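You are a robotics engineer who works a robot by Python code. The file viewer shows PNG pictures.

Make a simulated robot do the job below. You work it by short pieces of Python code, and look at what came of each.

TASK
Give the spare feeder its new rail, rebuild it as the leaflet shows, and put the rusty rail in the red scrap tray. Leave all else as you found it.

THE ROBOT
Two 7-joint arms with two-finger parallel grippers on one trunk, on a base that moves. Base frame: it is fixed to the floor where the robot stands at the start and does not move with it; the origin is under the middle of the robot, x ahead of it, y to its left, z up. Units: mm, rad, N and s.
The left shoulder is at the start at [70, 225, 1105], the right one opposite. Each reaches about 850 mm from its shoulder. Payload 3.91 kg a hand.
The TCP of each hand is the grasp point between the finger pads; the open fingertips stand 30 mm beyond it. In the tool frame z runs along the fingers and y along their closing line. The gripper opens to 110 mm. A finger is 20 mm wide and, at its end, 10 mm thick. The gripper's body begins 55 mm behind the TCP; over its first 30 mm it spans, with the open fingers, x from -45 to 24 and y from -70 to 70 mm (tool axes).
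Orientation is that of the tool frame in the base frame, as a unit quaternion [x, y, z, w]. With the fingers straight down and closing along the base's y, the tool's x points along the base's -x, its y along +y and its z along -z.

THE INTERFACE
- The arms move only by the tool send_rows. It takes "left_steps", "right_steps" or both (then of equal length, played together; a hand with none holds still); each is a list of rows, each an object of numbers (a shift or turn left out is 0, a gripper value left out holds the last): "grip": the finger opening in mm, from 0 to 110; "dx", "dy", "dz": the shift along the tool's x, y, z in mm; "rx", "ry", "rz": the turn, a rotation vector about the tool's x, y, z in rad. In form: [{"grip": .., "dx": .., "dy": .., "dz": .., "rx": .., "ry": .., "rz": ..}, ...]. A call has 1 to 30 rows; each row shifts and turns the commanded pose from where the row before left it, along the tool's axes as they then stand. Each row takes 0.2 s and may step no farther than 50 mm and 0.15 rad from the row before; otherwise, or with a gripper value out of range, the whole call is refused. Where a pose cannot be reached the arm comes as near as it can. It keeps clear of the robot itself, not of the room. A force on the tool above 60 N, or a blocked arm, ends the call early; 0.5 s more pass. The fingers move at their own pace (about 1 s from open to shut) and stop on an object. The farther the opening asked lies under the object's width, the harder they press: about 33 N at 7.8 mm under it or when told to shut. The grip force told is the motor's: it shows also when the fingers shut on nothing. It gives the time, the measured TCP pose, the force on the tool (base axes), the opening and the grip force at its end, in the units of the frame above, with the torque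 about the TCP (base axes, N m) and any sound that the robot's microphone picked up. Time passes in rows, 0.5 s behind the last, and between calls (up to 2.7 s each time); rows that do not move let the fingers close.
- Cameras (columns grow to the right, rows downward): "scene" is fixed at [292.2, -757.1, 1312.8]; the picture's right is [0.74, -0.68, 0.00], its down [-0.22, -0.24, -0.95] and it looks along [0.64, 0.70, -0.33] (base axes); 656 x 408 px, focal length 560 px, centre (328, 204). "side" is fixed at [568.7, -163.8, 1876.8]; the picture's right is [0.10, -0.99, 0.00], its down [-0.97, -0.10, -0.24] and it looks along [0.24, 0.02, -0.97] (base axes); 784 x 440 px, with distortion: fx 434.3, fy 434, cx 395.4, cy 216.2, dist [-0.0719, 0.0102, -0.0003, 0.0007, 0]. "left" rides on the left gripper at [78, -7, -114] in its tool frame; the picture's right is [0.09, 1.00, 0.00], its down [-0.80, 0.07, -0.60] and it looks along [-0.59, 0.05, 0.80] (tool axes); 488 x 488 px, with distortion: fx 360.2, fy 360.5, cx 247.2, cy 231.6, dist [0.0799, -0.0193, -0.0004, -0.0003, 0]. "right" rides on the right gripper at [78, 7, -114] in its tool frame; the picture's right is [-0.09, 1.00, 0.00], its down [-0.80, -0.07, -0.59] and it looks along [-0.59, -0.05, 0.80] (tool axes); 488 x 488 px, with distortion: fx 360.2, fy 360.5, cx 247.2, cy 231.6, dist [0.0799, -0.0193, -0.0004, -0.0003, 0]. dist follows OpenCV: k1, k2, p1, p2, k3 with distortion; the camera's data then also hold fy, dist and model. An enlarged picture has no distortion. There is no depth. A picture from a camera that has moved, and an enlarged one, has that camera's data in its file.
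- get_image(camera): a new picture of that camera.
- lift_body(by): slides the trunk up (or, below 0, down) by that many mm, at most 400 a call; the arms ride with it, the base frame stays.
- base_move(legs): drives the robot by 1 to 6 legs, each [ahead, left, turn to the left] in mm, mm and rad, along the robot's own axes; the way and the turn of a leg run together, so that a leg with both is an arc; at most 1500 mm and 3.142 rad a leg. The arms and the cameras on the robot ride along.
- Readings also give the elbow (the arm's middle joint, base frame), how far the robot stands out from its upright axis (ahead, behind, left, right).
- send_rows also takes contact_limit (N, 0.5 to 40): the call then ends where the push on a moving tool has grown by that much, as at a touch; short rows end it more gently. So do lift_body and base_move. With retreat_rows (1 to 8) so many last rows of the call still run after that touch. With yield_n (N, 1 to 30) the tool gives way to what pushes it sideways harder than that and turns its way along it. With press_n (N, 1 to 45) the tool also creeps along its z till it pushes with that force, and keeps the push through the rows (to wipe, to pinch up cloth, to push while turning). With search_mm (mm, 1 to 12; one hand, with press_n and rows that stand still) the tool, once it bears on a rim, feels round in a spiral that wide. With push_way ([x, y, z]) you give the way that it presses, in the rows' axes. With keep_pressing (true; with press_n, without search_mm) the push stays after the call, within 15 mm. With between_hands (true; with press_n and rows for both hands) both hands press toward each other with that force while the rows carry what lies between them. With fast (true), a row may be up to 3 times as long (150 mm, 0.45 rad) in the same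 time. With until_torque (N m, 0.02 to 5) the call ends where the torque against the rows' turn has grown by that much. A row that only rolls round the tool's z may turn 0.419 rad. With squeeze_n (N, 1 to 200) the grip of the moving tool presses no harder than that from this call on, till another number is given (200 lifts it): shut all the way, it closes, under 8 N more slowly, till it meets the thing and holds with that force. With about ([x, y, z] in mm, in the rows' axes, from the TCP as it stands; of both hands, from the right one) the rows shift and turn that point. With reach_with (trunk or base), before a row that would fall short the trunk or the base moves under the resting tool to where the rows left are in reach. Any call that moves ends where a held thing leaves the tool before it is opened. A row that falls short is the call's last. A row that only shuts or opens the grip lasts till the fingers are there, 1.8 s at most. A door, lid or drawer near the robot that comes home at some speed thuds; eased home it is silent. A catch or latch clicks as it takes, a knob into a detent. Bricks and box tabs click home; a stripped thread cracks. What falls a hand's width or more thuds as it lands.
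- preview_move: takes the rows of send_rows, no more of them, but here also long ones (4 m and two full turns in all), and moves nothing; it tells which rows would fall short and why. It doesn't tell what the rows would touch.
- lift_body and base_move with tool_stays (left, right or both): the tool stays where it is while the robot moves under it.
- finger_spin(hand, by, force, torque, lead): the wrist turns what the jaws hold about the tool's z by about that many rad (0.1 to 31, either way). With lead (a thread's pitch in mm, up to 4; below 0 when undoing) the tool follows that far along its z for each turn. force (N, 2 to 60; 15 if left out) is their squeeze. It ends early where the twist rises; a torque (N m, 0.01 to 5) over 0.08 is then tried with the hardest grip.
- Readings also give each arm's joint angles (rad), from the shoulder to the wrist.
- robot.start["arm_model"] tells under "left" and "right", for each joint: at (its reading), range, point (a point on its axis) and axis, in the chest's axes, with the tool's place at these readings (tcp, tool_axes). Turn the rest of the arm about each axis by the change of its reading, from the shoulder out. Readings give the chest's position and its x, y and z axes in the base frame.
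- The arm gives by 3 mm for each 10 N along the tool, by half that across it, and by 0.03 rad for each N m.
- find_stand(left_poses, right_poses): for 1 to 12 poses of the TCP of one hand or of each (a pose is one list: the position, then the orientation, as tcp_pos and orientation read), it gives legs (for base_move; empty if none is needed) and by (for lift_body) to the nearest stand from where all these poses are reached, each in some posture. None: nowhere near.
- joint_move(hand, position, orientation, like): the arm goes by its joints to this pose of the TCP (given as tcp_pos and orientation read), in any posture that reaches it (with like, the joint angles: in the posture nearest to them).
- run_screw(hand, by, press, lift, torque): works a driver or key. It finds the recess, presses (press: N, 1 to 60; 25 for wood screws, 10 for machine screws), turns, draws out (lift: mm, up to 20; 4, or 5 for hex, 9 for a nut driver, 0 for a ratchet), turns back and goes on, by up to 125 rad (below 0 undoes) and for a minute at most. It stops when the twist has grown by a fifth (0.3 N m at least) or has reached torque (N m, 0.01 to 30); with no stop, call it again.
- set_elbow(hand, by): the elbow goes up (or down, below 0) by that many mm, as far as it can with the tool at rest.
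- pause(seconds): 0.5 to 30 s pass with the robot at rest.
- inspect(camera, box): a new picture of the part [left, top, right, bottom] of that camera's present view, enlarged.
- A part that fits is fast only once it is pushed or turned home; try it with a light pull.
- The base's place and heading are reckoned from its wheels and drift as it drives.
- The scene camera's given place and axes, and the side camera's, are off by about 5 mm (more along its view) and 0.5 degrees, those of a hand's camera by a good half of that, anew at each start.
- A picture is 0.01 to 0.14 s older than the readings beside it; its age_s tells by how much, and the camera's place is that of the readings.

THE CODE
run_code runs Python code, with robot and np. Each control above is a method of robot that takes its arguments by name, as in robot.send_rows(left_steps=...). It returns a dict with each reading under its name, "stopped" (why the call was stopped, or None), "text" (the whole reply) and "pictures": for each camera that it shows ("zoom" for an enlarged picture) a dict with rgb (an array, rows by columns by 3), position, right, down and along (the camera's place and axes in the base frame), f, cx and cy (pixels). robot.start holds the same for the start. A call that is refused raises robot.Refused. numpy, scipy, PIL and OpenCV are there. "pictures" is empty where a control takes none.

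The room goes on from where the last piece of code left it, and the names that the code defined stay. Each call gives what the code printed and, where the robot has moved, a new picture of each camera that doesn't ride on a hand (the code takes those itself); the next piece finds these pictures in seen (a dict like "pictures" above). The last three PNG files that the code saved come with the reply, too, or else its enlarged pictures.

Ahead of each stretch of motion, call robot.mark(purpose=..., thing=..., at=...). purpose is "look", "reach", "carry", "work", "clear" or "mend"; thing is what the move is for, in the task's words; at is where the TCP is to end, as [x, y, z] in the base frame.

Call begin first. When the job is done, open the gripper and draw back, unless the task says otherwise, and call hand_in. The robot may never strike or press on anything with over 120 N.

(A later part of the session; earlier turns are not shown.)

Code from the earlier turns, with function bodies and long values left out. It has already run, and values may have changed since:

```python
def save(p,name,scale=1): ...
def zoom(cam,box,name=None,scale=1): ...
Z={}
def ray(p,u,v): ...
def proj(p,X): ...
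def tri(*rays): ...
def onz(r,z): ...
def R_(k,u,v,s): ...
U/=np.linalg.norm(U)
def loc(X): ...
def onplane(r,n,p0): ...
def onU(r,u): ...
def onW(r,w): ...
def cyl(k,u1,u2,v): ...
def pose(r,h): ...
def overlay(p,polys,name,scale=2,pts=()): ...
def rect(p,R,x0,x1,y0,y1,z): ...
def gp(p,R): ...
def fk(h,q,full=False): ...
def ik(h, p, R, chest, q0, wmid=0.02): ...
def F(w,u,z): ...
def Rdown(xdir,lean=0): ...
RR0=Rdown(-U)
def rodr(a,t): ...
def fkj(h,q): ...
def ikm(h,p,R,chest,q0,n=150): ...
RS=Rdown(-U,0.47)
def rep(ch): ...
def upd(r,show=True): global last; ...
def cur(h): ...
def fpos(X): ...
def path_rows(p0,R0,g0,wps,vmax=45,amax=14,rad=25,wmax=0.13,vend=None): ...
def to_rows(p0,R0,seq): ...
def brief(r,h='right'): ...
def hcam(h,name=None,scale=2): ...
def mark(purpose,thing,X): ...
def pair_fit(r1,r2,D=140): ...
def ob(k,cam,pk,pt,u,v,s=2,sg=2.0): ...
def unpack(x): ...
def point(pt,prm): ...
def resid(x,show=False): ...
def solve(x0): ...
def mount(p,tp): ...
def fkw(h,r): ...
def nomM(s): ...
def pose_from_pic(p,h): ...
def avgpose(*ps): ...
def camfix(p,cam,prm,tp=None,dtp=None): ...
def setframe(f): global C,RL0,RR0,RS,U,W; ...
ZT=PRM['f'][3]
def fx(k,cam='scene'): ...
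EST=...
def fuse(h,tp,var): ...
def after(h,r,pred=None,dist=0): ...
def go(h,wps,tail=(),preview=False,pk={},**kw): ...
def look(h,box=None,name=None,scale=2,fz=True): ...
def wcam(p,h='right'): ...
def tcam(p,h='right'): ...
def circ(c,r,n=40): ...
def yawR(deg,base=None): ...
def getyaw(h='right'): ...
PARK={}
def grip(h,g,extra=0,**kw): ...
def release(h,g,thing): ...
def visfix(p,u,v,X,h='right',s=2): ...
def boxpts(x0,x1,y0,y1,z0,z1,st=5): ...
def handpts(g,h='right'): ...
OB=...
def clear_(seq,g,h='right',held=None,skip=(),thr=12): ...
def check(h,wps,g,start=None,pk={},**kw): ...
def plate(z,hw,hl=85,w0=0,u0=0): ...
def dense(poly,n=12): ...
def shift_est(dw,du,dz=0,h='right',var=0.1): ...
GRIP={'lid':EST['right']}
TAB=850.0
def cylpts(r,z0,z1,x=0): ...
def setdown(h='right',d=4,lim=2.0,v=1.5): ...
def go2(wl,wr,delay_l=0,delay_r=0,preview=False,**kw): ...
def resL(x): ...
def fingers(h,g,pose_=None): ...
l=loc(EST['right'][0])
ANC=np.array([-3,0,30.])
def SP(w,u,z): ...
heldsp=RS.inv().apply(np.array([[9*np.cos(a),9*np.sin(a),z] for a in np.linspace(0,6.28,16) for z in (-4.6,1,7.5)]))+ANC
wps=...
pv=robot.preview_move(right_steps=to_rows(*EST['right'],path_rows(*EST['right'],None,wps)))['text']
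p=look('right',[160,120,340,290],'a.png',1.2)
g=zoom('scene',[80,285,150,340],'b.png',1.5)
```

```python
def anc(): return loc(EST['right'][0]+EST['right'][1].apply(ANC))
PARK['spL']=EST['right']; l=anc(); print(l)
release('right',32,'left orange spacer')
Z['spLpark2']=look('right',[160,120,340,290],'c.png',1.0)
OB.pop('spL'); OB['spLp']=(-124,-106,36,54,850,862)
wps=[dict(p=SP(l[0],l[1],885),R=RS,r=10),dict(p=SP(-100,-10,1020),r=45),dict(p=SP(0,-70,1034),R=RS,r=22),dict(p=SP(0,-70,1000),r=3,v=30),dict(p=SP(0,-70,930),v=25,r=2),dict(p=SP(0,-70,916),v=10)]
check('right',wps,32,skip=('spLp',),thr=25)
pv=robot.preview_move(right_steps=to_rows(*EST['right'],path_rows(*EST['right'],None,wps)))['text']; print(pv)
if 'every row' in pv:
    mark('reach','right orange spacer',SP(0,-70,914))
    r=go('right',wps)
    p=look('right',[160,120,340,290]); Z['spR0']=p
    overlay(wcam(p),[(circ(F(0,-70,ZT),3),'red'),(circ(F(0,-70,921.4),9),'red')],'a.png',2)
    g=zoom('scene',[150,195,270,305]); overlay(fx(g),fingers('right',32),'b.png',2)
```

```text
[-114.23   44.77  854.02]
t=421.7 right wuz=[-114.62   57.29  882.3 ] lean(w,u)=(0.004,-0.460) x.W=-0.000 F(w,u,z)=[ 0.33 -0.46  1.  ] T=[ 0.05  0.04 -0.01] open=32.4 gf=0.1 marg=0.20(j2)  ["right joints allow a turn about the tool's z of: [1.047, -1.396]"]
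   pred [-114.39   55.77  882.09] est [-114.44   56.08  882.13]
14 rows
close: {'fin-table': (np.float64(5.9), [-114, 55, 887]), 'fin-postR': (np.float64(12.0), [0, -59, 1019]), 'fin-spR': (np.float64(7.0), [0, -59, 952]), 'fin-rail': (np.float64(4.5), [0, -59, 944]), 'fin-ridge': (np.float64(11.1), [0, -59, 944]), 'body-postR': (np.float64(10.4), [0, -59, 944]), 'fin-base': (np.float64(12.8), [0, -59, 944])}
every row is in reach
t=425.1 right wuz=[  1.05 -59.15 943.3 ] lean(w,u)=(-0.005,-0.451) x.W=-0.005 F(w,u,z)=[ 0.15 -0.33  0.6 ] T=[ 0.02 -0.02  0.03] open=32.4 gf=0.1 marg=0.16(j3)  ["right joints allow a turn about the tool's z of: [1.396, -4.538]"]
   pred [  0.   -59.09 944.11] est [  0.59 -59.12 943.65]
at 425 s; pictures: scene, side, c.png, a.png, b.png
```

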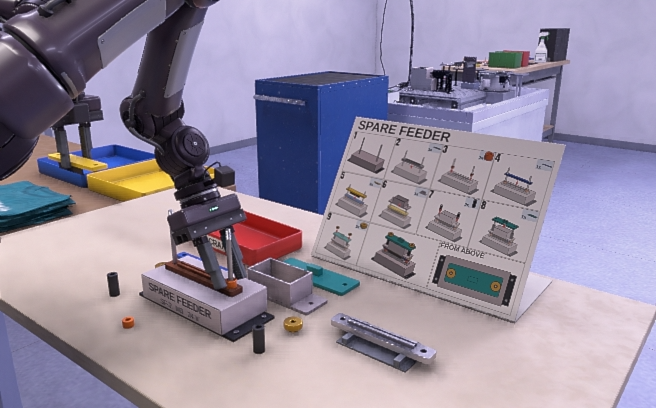

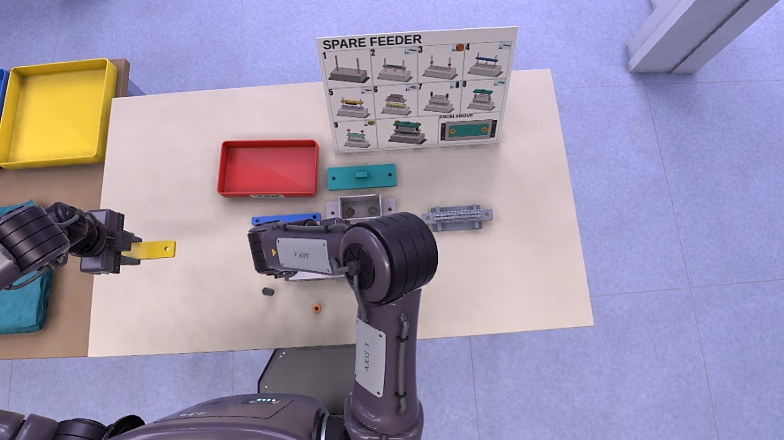

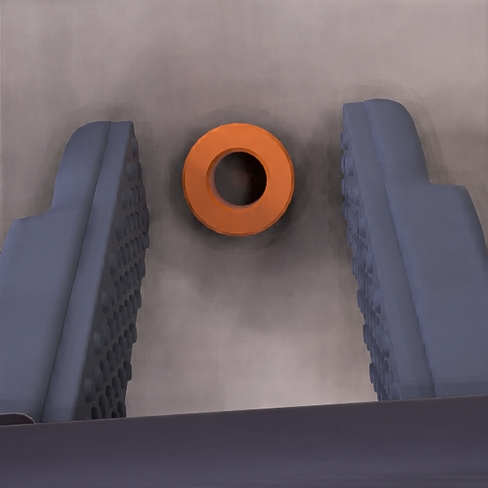

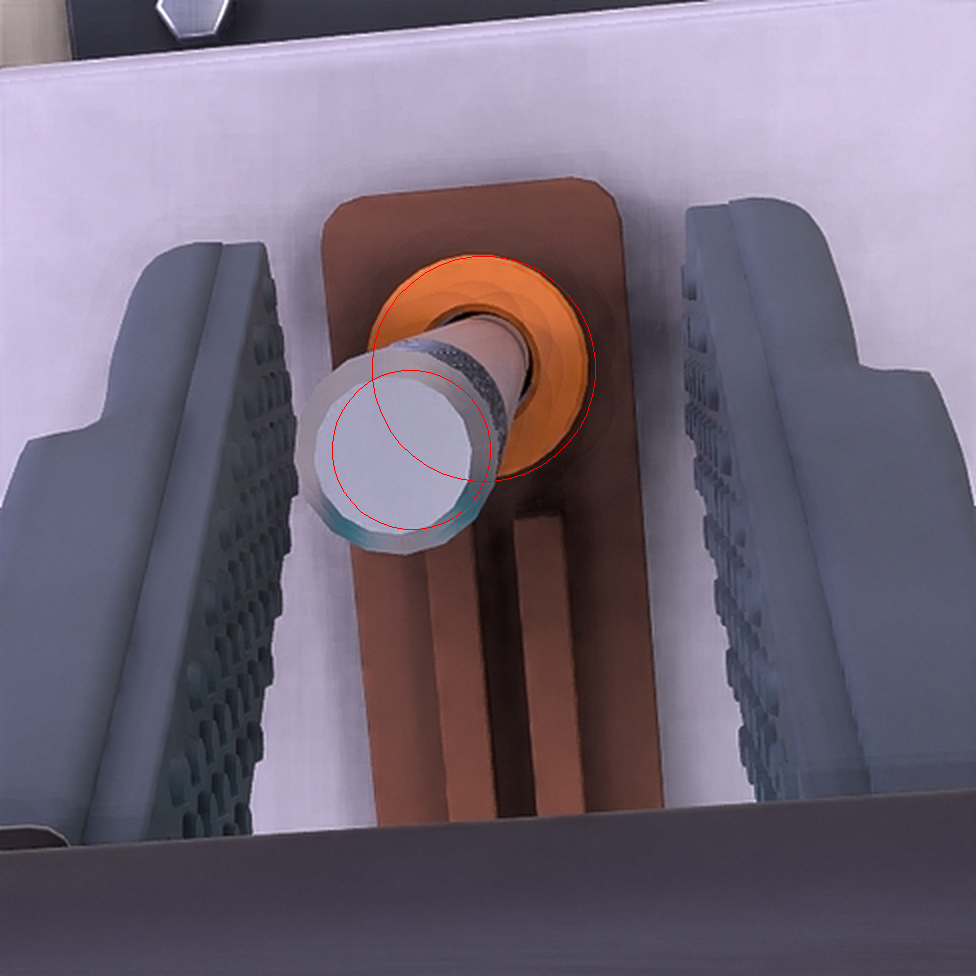

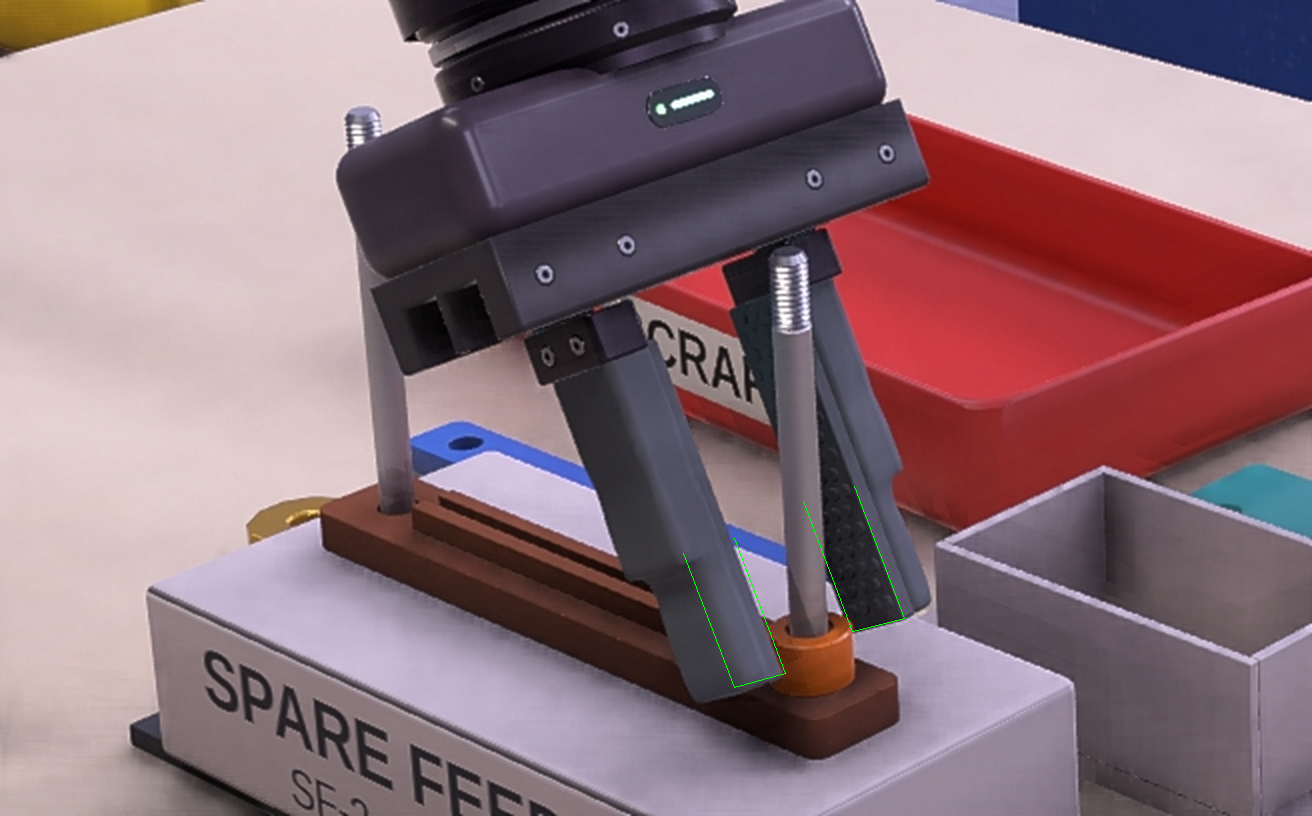

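```python
shift_est(-0.45,0)
r=go('right',[dict(p=SP(0,-70,913.9),R=RS,g=25,v=4)],tail=[{'grip':0},{}],squeeze_n=18); GRIP['spR']=EST['right']
p=look('right',[160,120,340,290]); Z['spR1']=p
overlay(wcam(p),[(circ(F(0,-70,ZT),3),'red'),(circ(F(0,-70,921.4),9),'red')],'c.png',1.2)
wps=[dict(p=SP(0,-70,1032),R=RS,v=20,r=13),dict(p=SP(-112,-27,1015),r=45),dict(p=SP(-115,-25,875),r=8),dict(p=SP(-115,-25,TAB+4.6+1.5),v=10)]
check('right',wps,18,held=heldsp,skip=('spR',))
pv=robot.preview_move(right_steps=to_rows(*EST['right'],path_rows(*EST['right'],None,wps)))['text']; print(pv)
if 'every row' in pv and np.linalg.norm(r['right_wrist_force'])<4 and 16<r['right_gripper_width']<18.5:
    mark('carry','right orange spacer',SP(-115,-25,TAB+4.6))
    r=go('right',wps)
    r=setdown(d=6,lim=2.0)
    p=look('right',[160,120,340,290],'a.png',1.2); Z['spRpark']=p
    g=zoom('scene',[110,305,190,365],'b.png',1.2)
```

```text
t=426.6 right wuz=[  1.41 -58.81 942.7 ] lean(w,u)=(0.005,-0.454) x.W=0.004 F(w,u,z)=[ 1.77 -0.3   2.7 ] T=[-0.02 -0.02  0.01] open=17.2 gf=16.4 marg=0.16(j3)  ["right joints allow a turn about the tool's z of: [1.396, -4.538]"]
   pred [  0.   -59.09 942.01] est [  0.22 -59.04 942.11]
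16 rows
close: {'fin-postR': (np.float64(4.8), [0, -59, 947]), 'fin-rail': (np.float64(6.7), [0, -59, 947]), 'fin-ridge': (np.float64(6.8), [0, -59, 947]), 'body-postR': (np.float64(10.5), [0, -59, 947]), 'held-postR': (np.float64(3.2), [0, -59, 947]), 'held-rail': (np.float64(5.3), [0, -59, 947]), 'held-ridge': (np.float64(4.0), [0, -59, 947]), 'fin-table': (np.float64(2.6), [-115, -14, 884]), 'held-table': (np.float64(1.2), [-115, -14, 884])}
every row is in reach
t=430.2 right wuz=[-115.49  -14.6   885.9 ] lean(w,u)=(0.001,-0.453) x.W=0.002 F(w,u,z)=[ 0.45  0.84 -0.8 ] T=[-0.03 -0.04 -0.01] open=17.1 gf=16.0 marg=0.25(j3)  ["right joints allow a turn about the tool's z of: [1.047, -2.443]"]
   pred [-115.    -14.09  884.21] est [-115.23  -14.32  884.98]
setdown [-114.6   -14.51  882.6 ] [-0.3, -0.6, 1.2] stopped in row 3 (right hand): the force
at 431 s; pictures: scene, side, c.png, a.png, b.png
```

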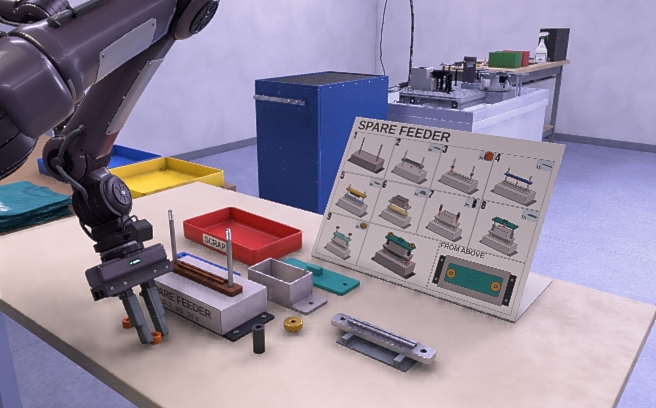

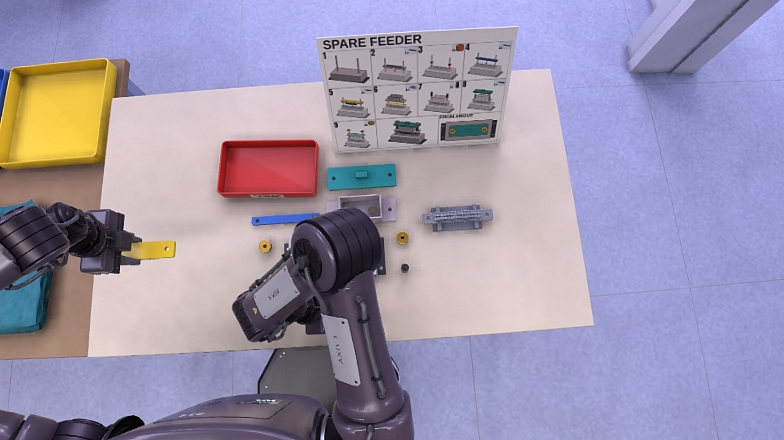

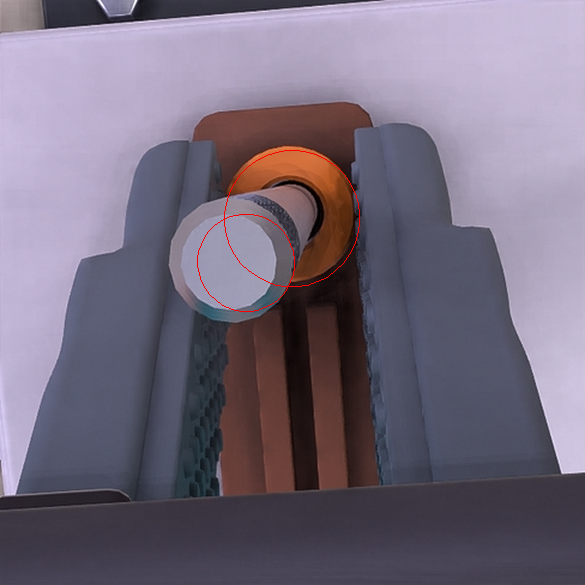

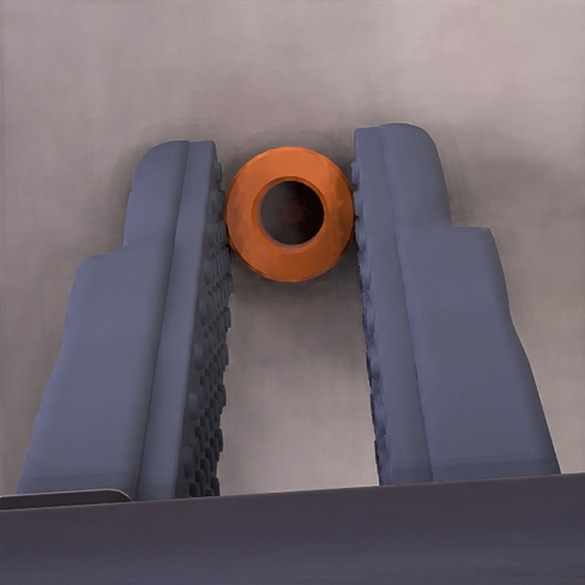

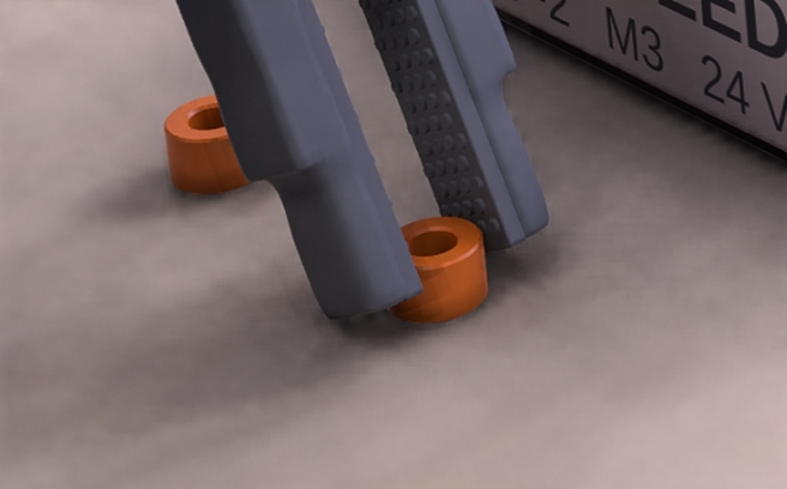

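```python
PARK['spR']=EST['right']; l=anc(); print(l)
release('right',32,'right orange spacer')
Z['spRpark2']=look('right',[160,120,340,290])
OB.pop('spR'); OB['spRp']=(-124,-106,-34,-16,850,862)
wps=[dict(p=SP(l[0],l[1],880),R=RS,r=10),dict(p=F(-85,-3,1000),R=Rdown(-U,0.08),r=30,g=40),dict(p=F(0,0,1000),R=RR0,r=25),dict(p=F(0,0,965),r=3,v=30),dict(p=F(0,0,931.3),v=15)]
check('right',wps,32,skip=('spRp',),thr=25)
pv=robot.preview_move(right_steps=to_rows(*EST['right'],path_rows(*EST['right'],None,wps)))['text']; print(pv)
```

```text
[-114.83  -25.53  854.4 ]
t=432.1 right wuz=[-113.87  -15.19  882.3 ] lean(w,u)=(0.001,-0.453) x.W=0.002 F(w,u,z)=[-0.33 -0.15 -0.3 ] T=[-0.01 -0.03 -0.03] open=31.9 gf=0.2 marg=0.24(j3)  ["right joints allow a turn about the tool's z of: [1.047, -2.618]"]
   pred [-114.83  -14.63  882.51] est [-114.61  -14.75  882.46]
11 rows
close: {'fin-table': (np.float64(6.3), [-114, -14, 887]), 'fin-rail': (np.float64(7.0), [0, 0, 936]), 'fin-ridge': (np.float64(14.0), [0, 0, 941]), 'body-postL': (np.float64(21.0), [0, 0, 941]), 'fin-base': (np.float64(1.3), [0, 0, 931]), 'cam-postR': (np.float64(24.8), [0, 0, 931])}
every row is in reach
at 432 s; pictures: scene, side, 238_zoom.png
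```

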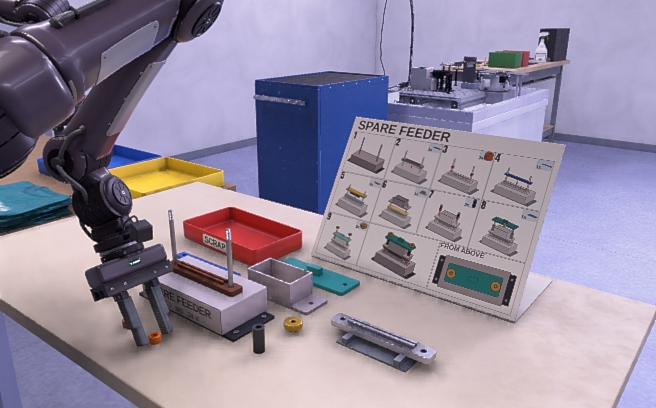

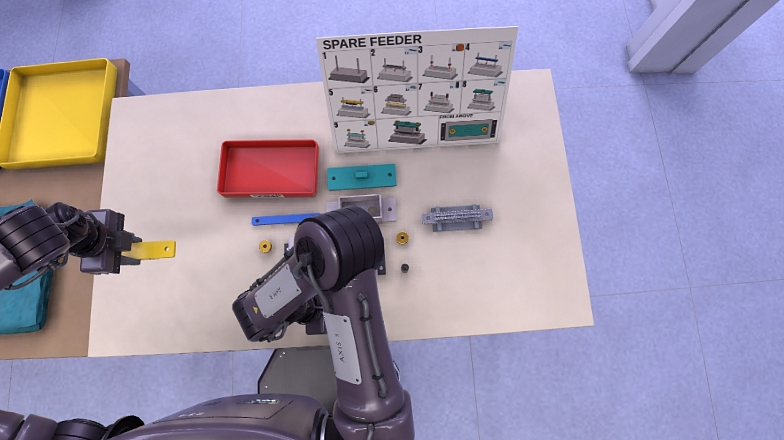

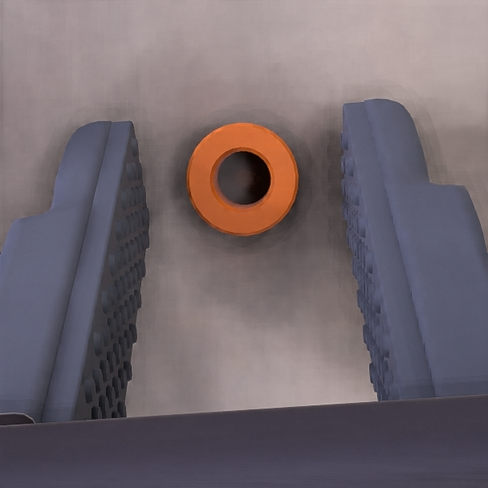

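```python
wps[-1]['p']=F(0,0,932.5)
mark('reach','rusty rail',wps[-1]['p'])
r=go('right',wps)
p=look('right'); Z['rail0']=p
overlay(wcam(p),[(circ(F(0,-70,ZT),3),'red'),(dense(plate(909.3,13)),'yellow')],'a.png',2)
g=zoom('scene',[148,235,256,303]); overlay(fx(g),fingers('right',40),'b.png',2)
g=zoom('side',[205,128,335,208]); overlay(fx(g,'side'),[(dense([F(a,b,887) for a,b in [(152,30),(300,30),(300,282),(152,282),(152,30)]]),'cyan'),(dense(plate(853,13,85,205,135)),'yellow')],'c.png',1.5)
```

```text
t=434.7 right wuz=[  1.47   0.03 932.  ] lean(w,u)=(-0.006,0.000) x.W=0.001 F(w,u,z)=[ 0.13  0.18 -0.6 ] T=[0.04 0.   0.01] open=40.0 gf=0.0 marg=0.32(j3)  ["right joints allow a turn about the tool's z of: [1.571, -4.538]"]
   pred [  0.    0.  932.5] est [  0.65   0.01 932.28]
at 435 s; pictures: scene, side, a.png, b.png, c.png
```

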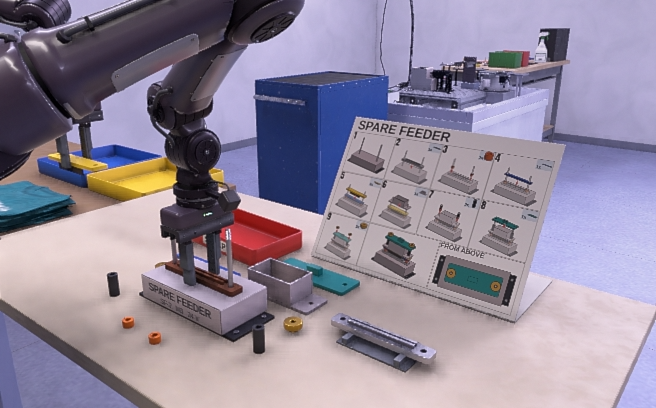

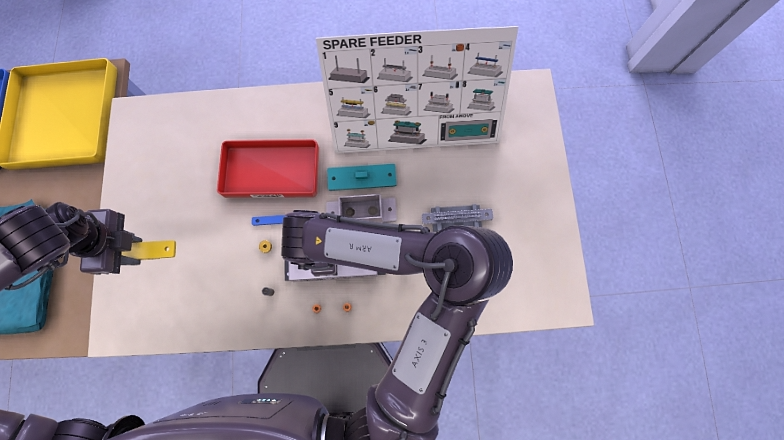

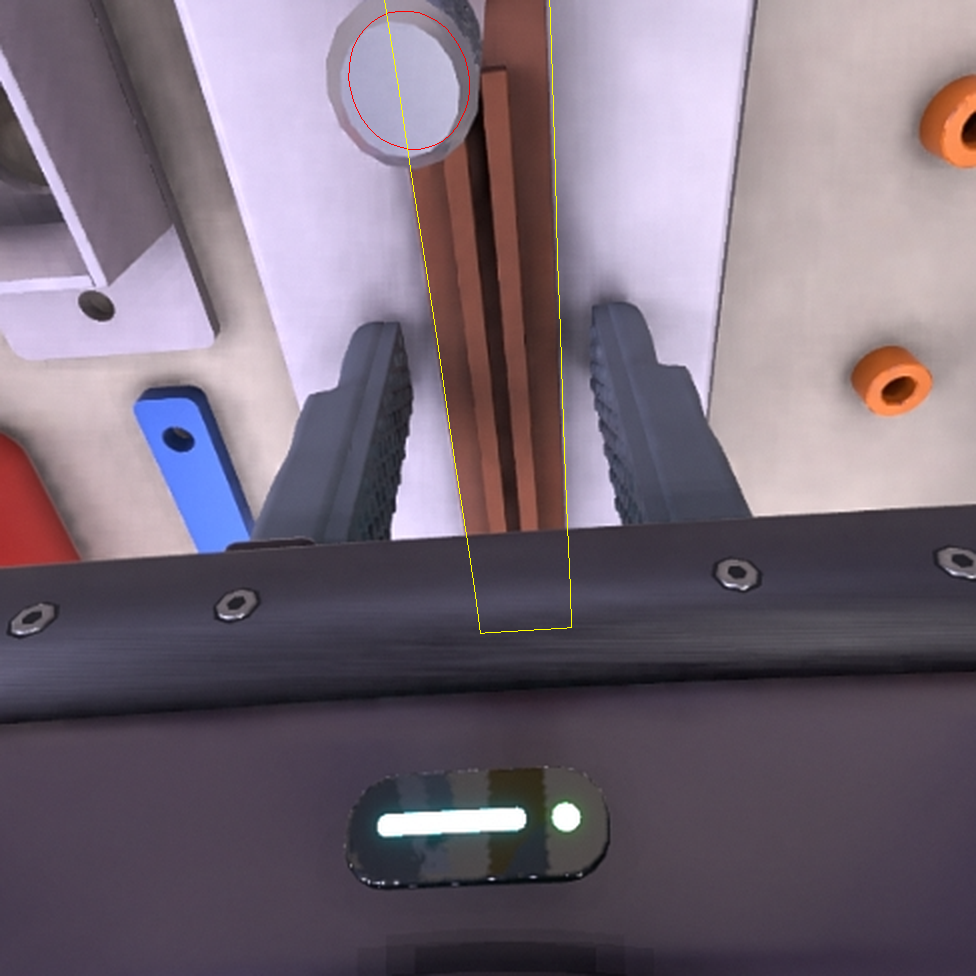

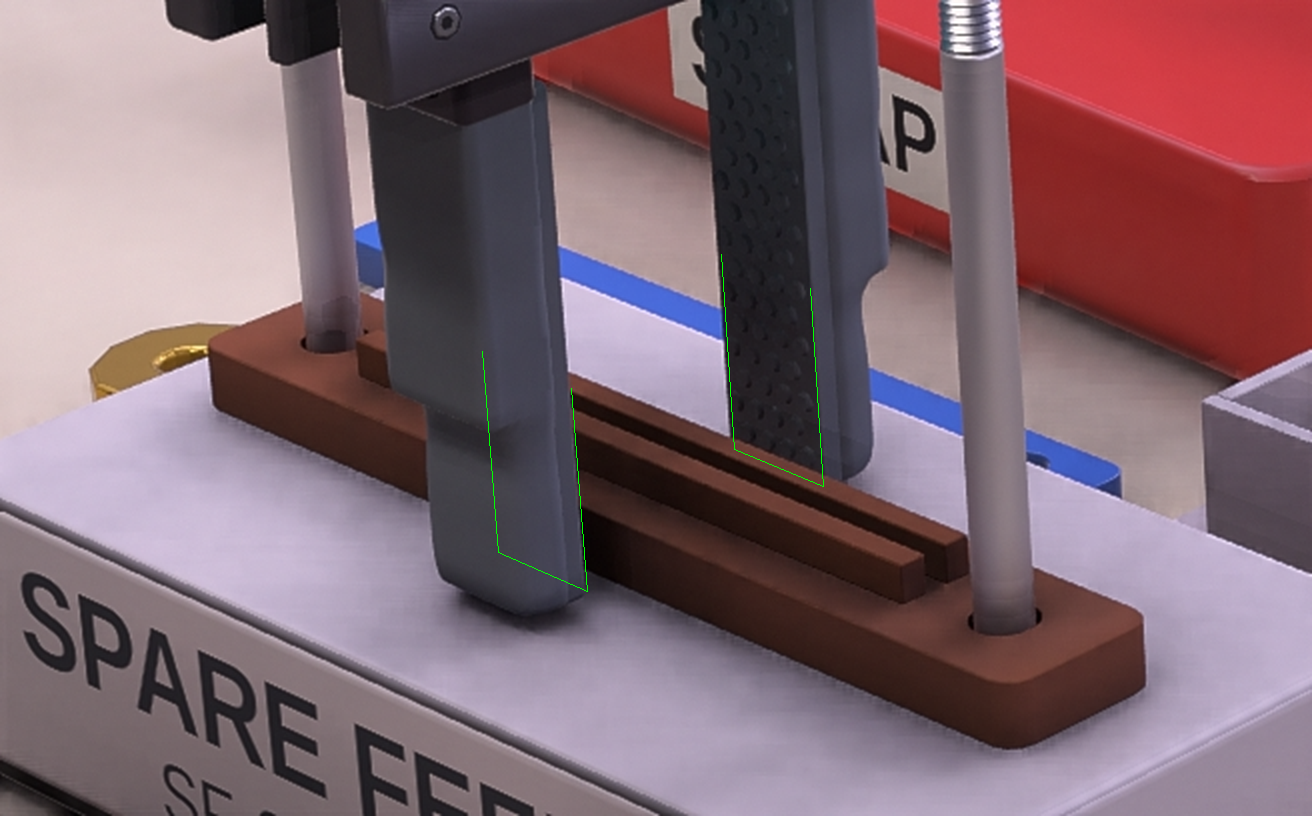

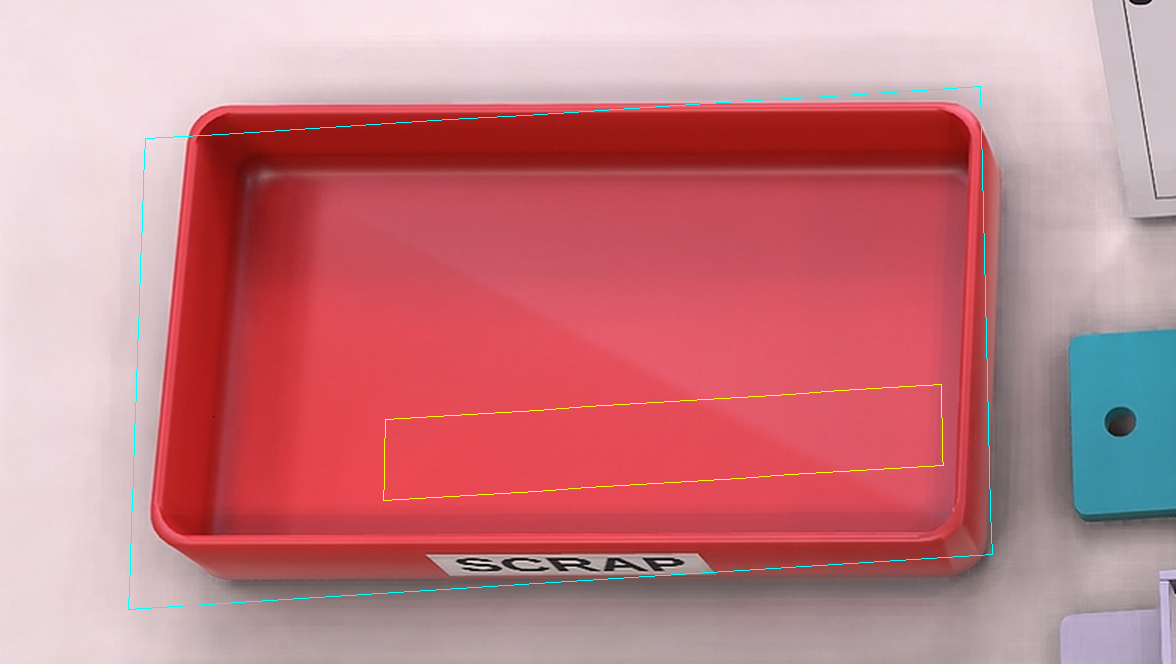

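```python
gs=fx(g,'side')
for n,(u,v) in {'near R':(930,541),'near L':(190,541),'right n':(958,510),'right f':(975,140),'left n':(156,510),'far R':(940,107)}.items(): print(n,loc(onz(ray(gs,u/1.5,v/1.5),890)))
shift_est(-0.2,-0.2)
r=go('right',[dict(p=F(0,0,931.8),R=RR0,g=33,v=5)],tail=[{'grip':0},{}],squeeze_n=33); GRIP['rail']=EST['right']
p=look('right'); Z['rail1']=p
overlay(wcam(p),[(circ(F(0,-70,ZT),3),'red'),(dense(plate(909.3,13)),'yellow')],'a.png',2)
OB['trayN']=(158,171,35,272,850,891);OB['trayR']=(158,300,30,42,850,891);OB['trayL']=(165,310,265,277,850,891)
wps=[dict(p=F(0,0,1061),R=RR0,v=20,r=14),dict(p=F(150,105,1045),r=60),dict(p=F(212,143,950),r=25),dict(p=F(212,143,905),r=5,v=25),dict(p=F(212,143,TAB+3+32.5+4),v=10)]
heldrail=np.vstack([boxpts(-85,85,-13,13,22.5,32.5),boxpts(-57,57,-6,6,16.5,22.5)])
check('right',wps,26,held=heldrail,skip=('rail','ridge'),thr=20)
pv=robot.preview_move(right_steps=to_rows(*EST['right'],path_rows(*EST['right'],None,wps)))['text']; print(pv)
```

```text
near R [156.38  47.54 890.  ]
near L [170.85 263.55 890.  ]
right n [165.31  39.17 890.  ]
right f [281.4  31.6 890. ]
left n [181.04 273.79 890.  ]
far R [292.79  41.89 890.  ]
t=435.7 right wuz=[ -0.11   0.3  932.7 ] lean(w,u)=(0.006,-0.000) x.W=0.004 F(w,u,z)=[-0.99 -0.44 -0.4 ] T=[-0.08 -0.03  0.  ] open=25.4 gf=33.4 marg=0.32(j3)  ["right joints allow a turn about the tool's z of: [1.571, -4.538]"]
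   pred [  0.    0.  931.8] est [ -0.02   0.05 931.94]
18 rows
close: {'fin-base': (np.float64(7.7), [0, 0, 937]), 'held-base': (np.float64(5.3), [0, 0, 937]), 'held-postR': (np.float64(0.0), [0, 0, 937]), 'held-postL': (np.float64(0.0), [0, 0, 937]), 'fin-trayN': (np.float64(13.0), [212, 143, 893]), 'held-trayR': (np.float64(16.0), [211, 142, 918]), 'fin-table': (np.float64(9.2), [212, 143, 889]), 'held-table': (np.float64(6.7), [212, 143, 889])}
every row is in reach
at 436 s; pictures: scene, side, a.png
```

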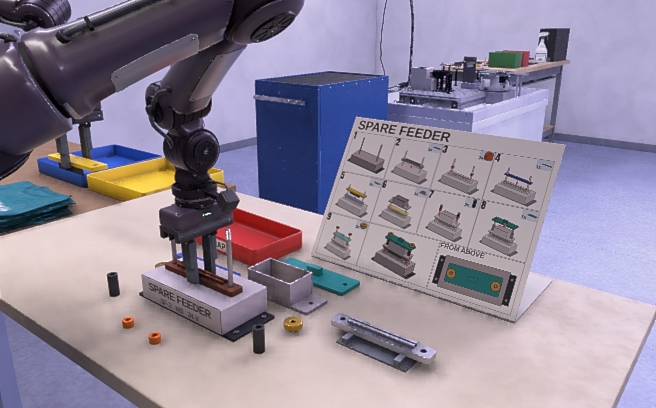

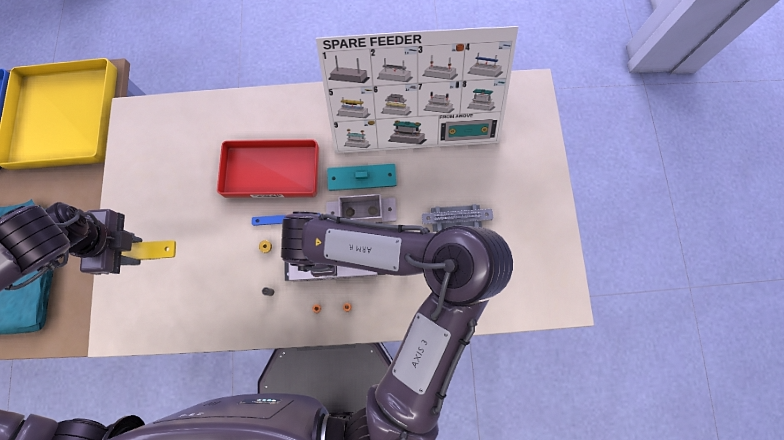

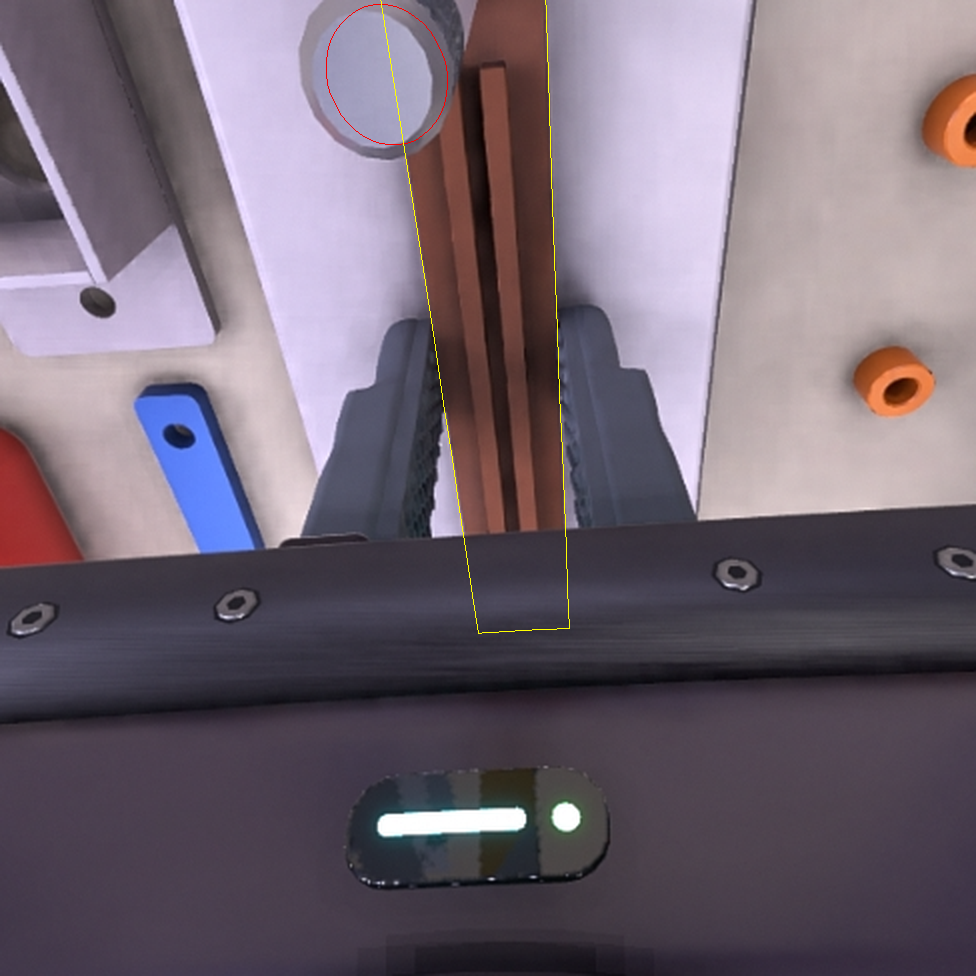

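```python
mark('carry','rusty rail',F(212,143,TAB+3+32.5))
r=go('right',wps)
if r['stopped'] is None:
    r=setdown(d=10,lim=3.0,v=2)
p=look('right',None,'a.png',1.2); Z['railtray']=p
g=zoom('scene',[135,195,315,310],'b.png',1.5)
```

```text
t=440.5 right wuz=[211.92 142.08 888.  ] lean(w,u)=(0.003,-0.000) x.W=0.004 F(w,u,z)=[ 0.3  -0.05 -3.6 ] T=[-0.01  0.01 -0.01] open=25.4 gf=33.0 marg=0.08(j2)  ["right joints allow a turn about the tool's z of: [0.349, -4.189]"]
   pred [212.  143.  889.5] est [211.94 142.34 888.42]
setdown [211.05 142.02 885.4 ] [0.4, 0.0, -4.2] stopped in row 3 (right hand): the force
at 442 s; pictures: scene, side, a.png, b.png
```

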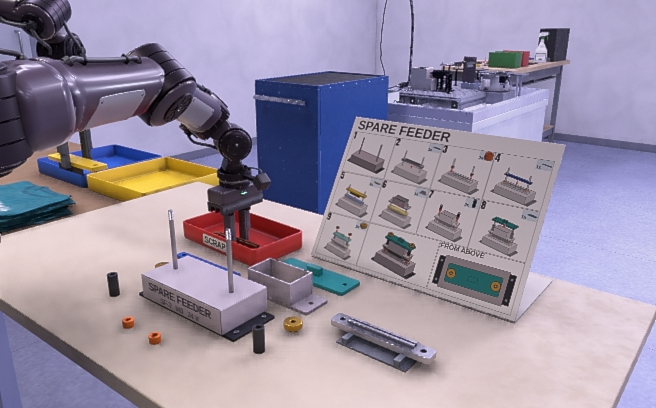

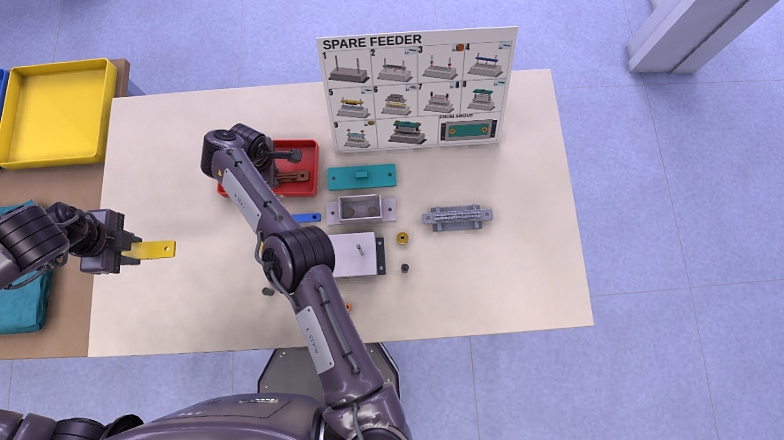

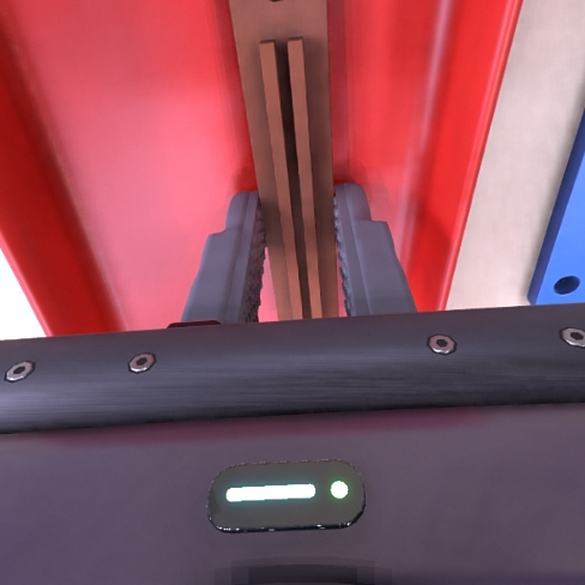

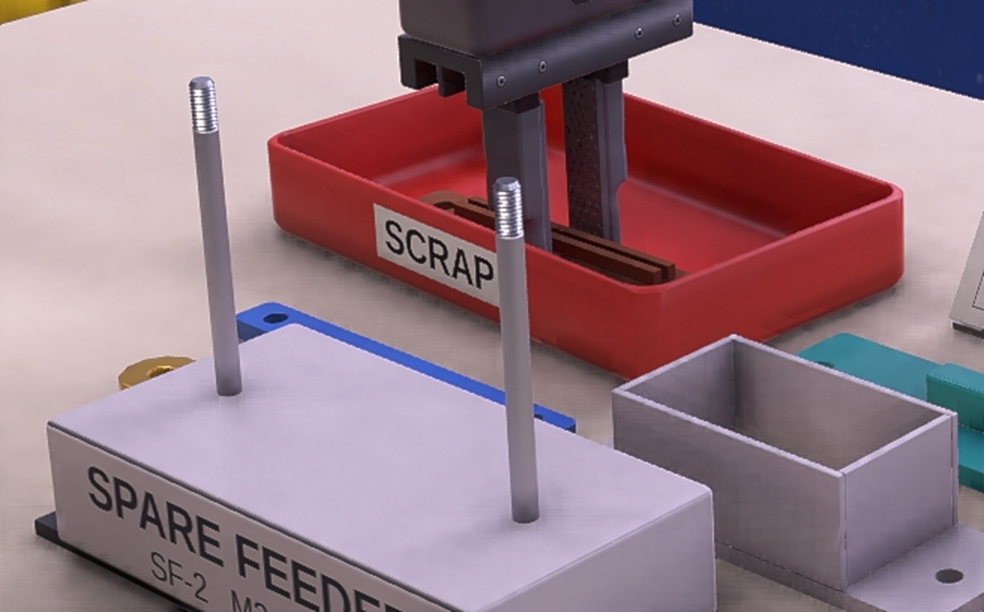

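```python
mark('clear','rusty rail',EST['right'][0])
r=robot.send_rows(right_steps=[{'dz':1.0},{'grip':39}]); after('right',r,(EST['right'][0],EST['right'][1]),0)
l=loc(EST['right'][0]); look('right',None,'c.png',1.0)
OB.pop('rail');OB.pop('ridge')
wps=[dict(p=F(l[0],l[1],950),R=RR0,r=20),dict(p=F(150,40,975),r=60,g=42),dict(p=F(80,-300,965),R=RR0,r=35),dict(p=F(80,-300,920),r=3,v=25),dict(p=F(80,-300,897),v=12)]
check('right',wps,39,thr=25)
pv=robot.preview_move(right_steps=to_rows(*EST['right'],path_rows(*EST['right'],None,wps)))['text']; print(pv)
if 'every row' in pv:
    mark('reach','new rail',wps[-1]['p'])
    r=go('right',wps)
    p=look('right'); Z['new0']=p
    overlay(wcam(p),[(dense(plate(873.3,13,85,80,-300)),'yellow'),(dense(plate(879.3,6,57,80,-300)),'red'),(circ(F(80,-370,873.3),5),'red')],'a.png',2)
    g=zoom('scene',[325,305,445,380]); Z['newG0']=g; overlay(fx(g),fingers('right',42)+[(circ(F(80,-370,873.3),5),'red'),(circ(F(80,-230,873.3),5),'red')],'b.png',2)
```

```text
t=442.5 right wuz=[211.41 142.68 883.8 ] lean(w,u)=(0.003,-0.003) x.W=0.004 F(w,u,z)=[ 0.49 -0.69 -0.7 ] T=[ 0.01 -0.01  0.01] open=38.5 gf=0.1 marg=0.07(j2)  ["right joints allow a turn about the tool's z of: [0.349, -4.189]"]
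   pred [210.62 141.61 885.28] est [210.82 141.89 884.89]
18 rows
close: {'fin-trayN': (np.float64(5.7), [211, 141, 895]), 'fin-table': (np.float64(10.0), [211, 141, 890]), 'fin-new': (np.float64(8.0), [80, -300, 905]), 'fin-stand': (np.float64(4.0), [80, -300, 897])}
every row is in reach
t=447.3 right wuz=[  79.46 -299.37  896.7 ] lean(w,u)=(-0.001,0.002) x.W=-0.004 F(w,u,z)=[-0.1   0.02 -0.3 ] T=[-0.   -0.01  0.03] open=41.6 gf=0.1 marg=0.28(j5)  ["right joints allow a turn about the tool's z of: [2.618, -3.491]"]
   pred [  80. -300.  897.] est [  79.52 -299.44  896.73]
at 447 s; pictures: scene, side, c.png, a.png, b.png
```

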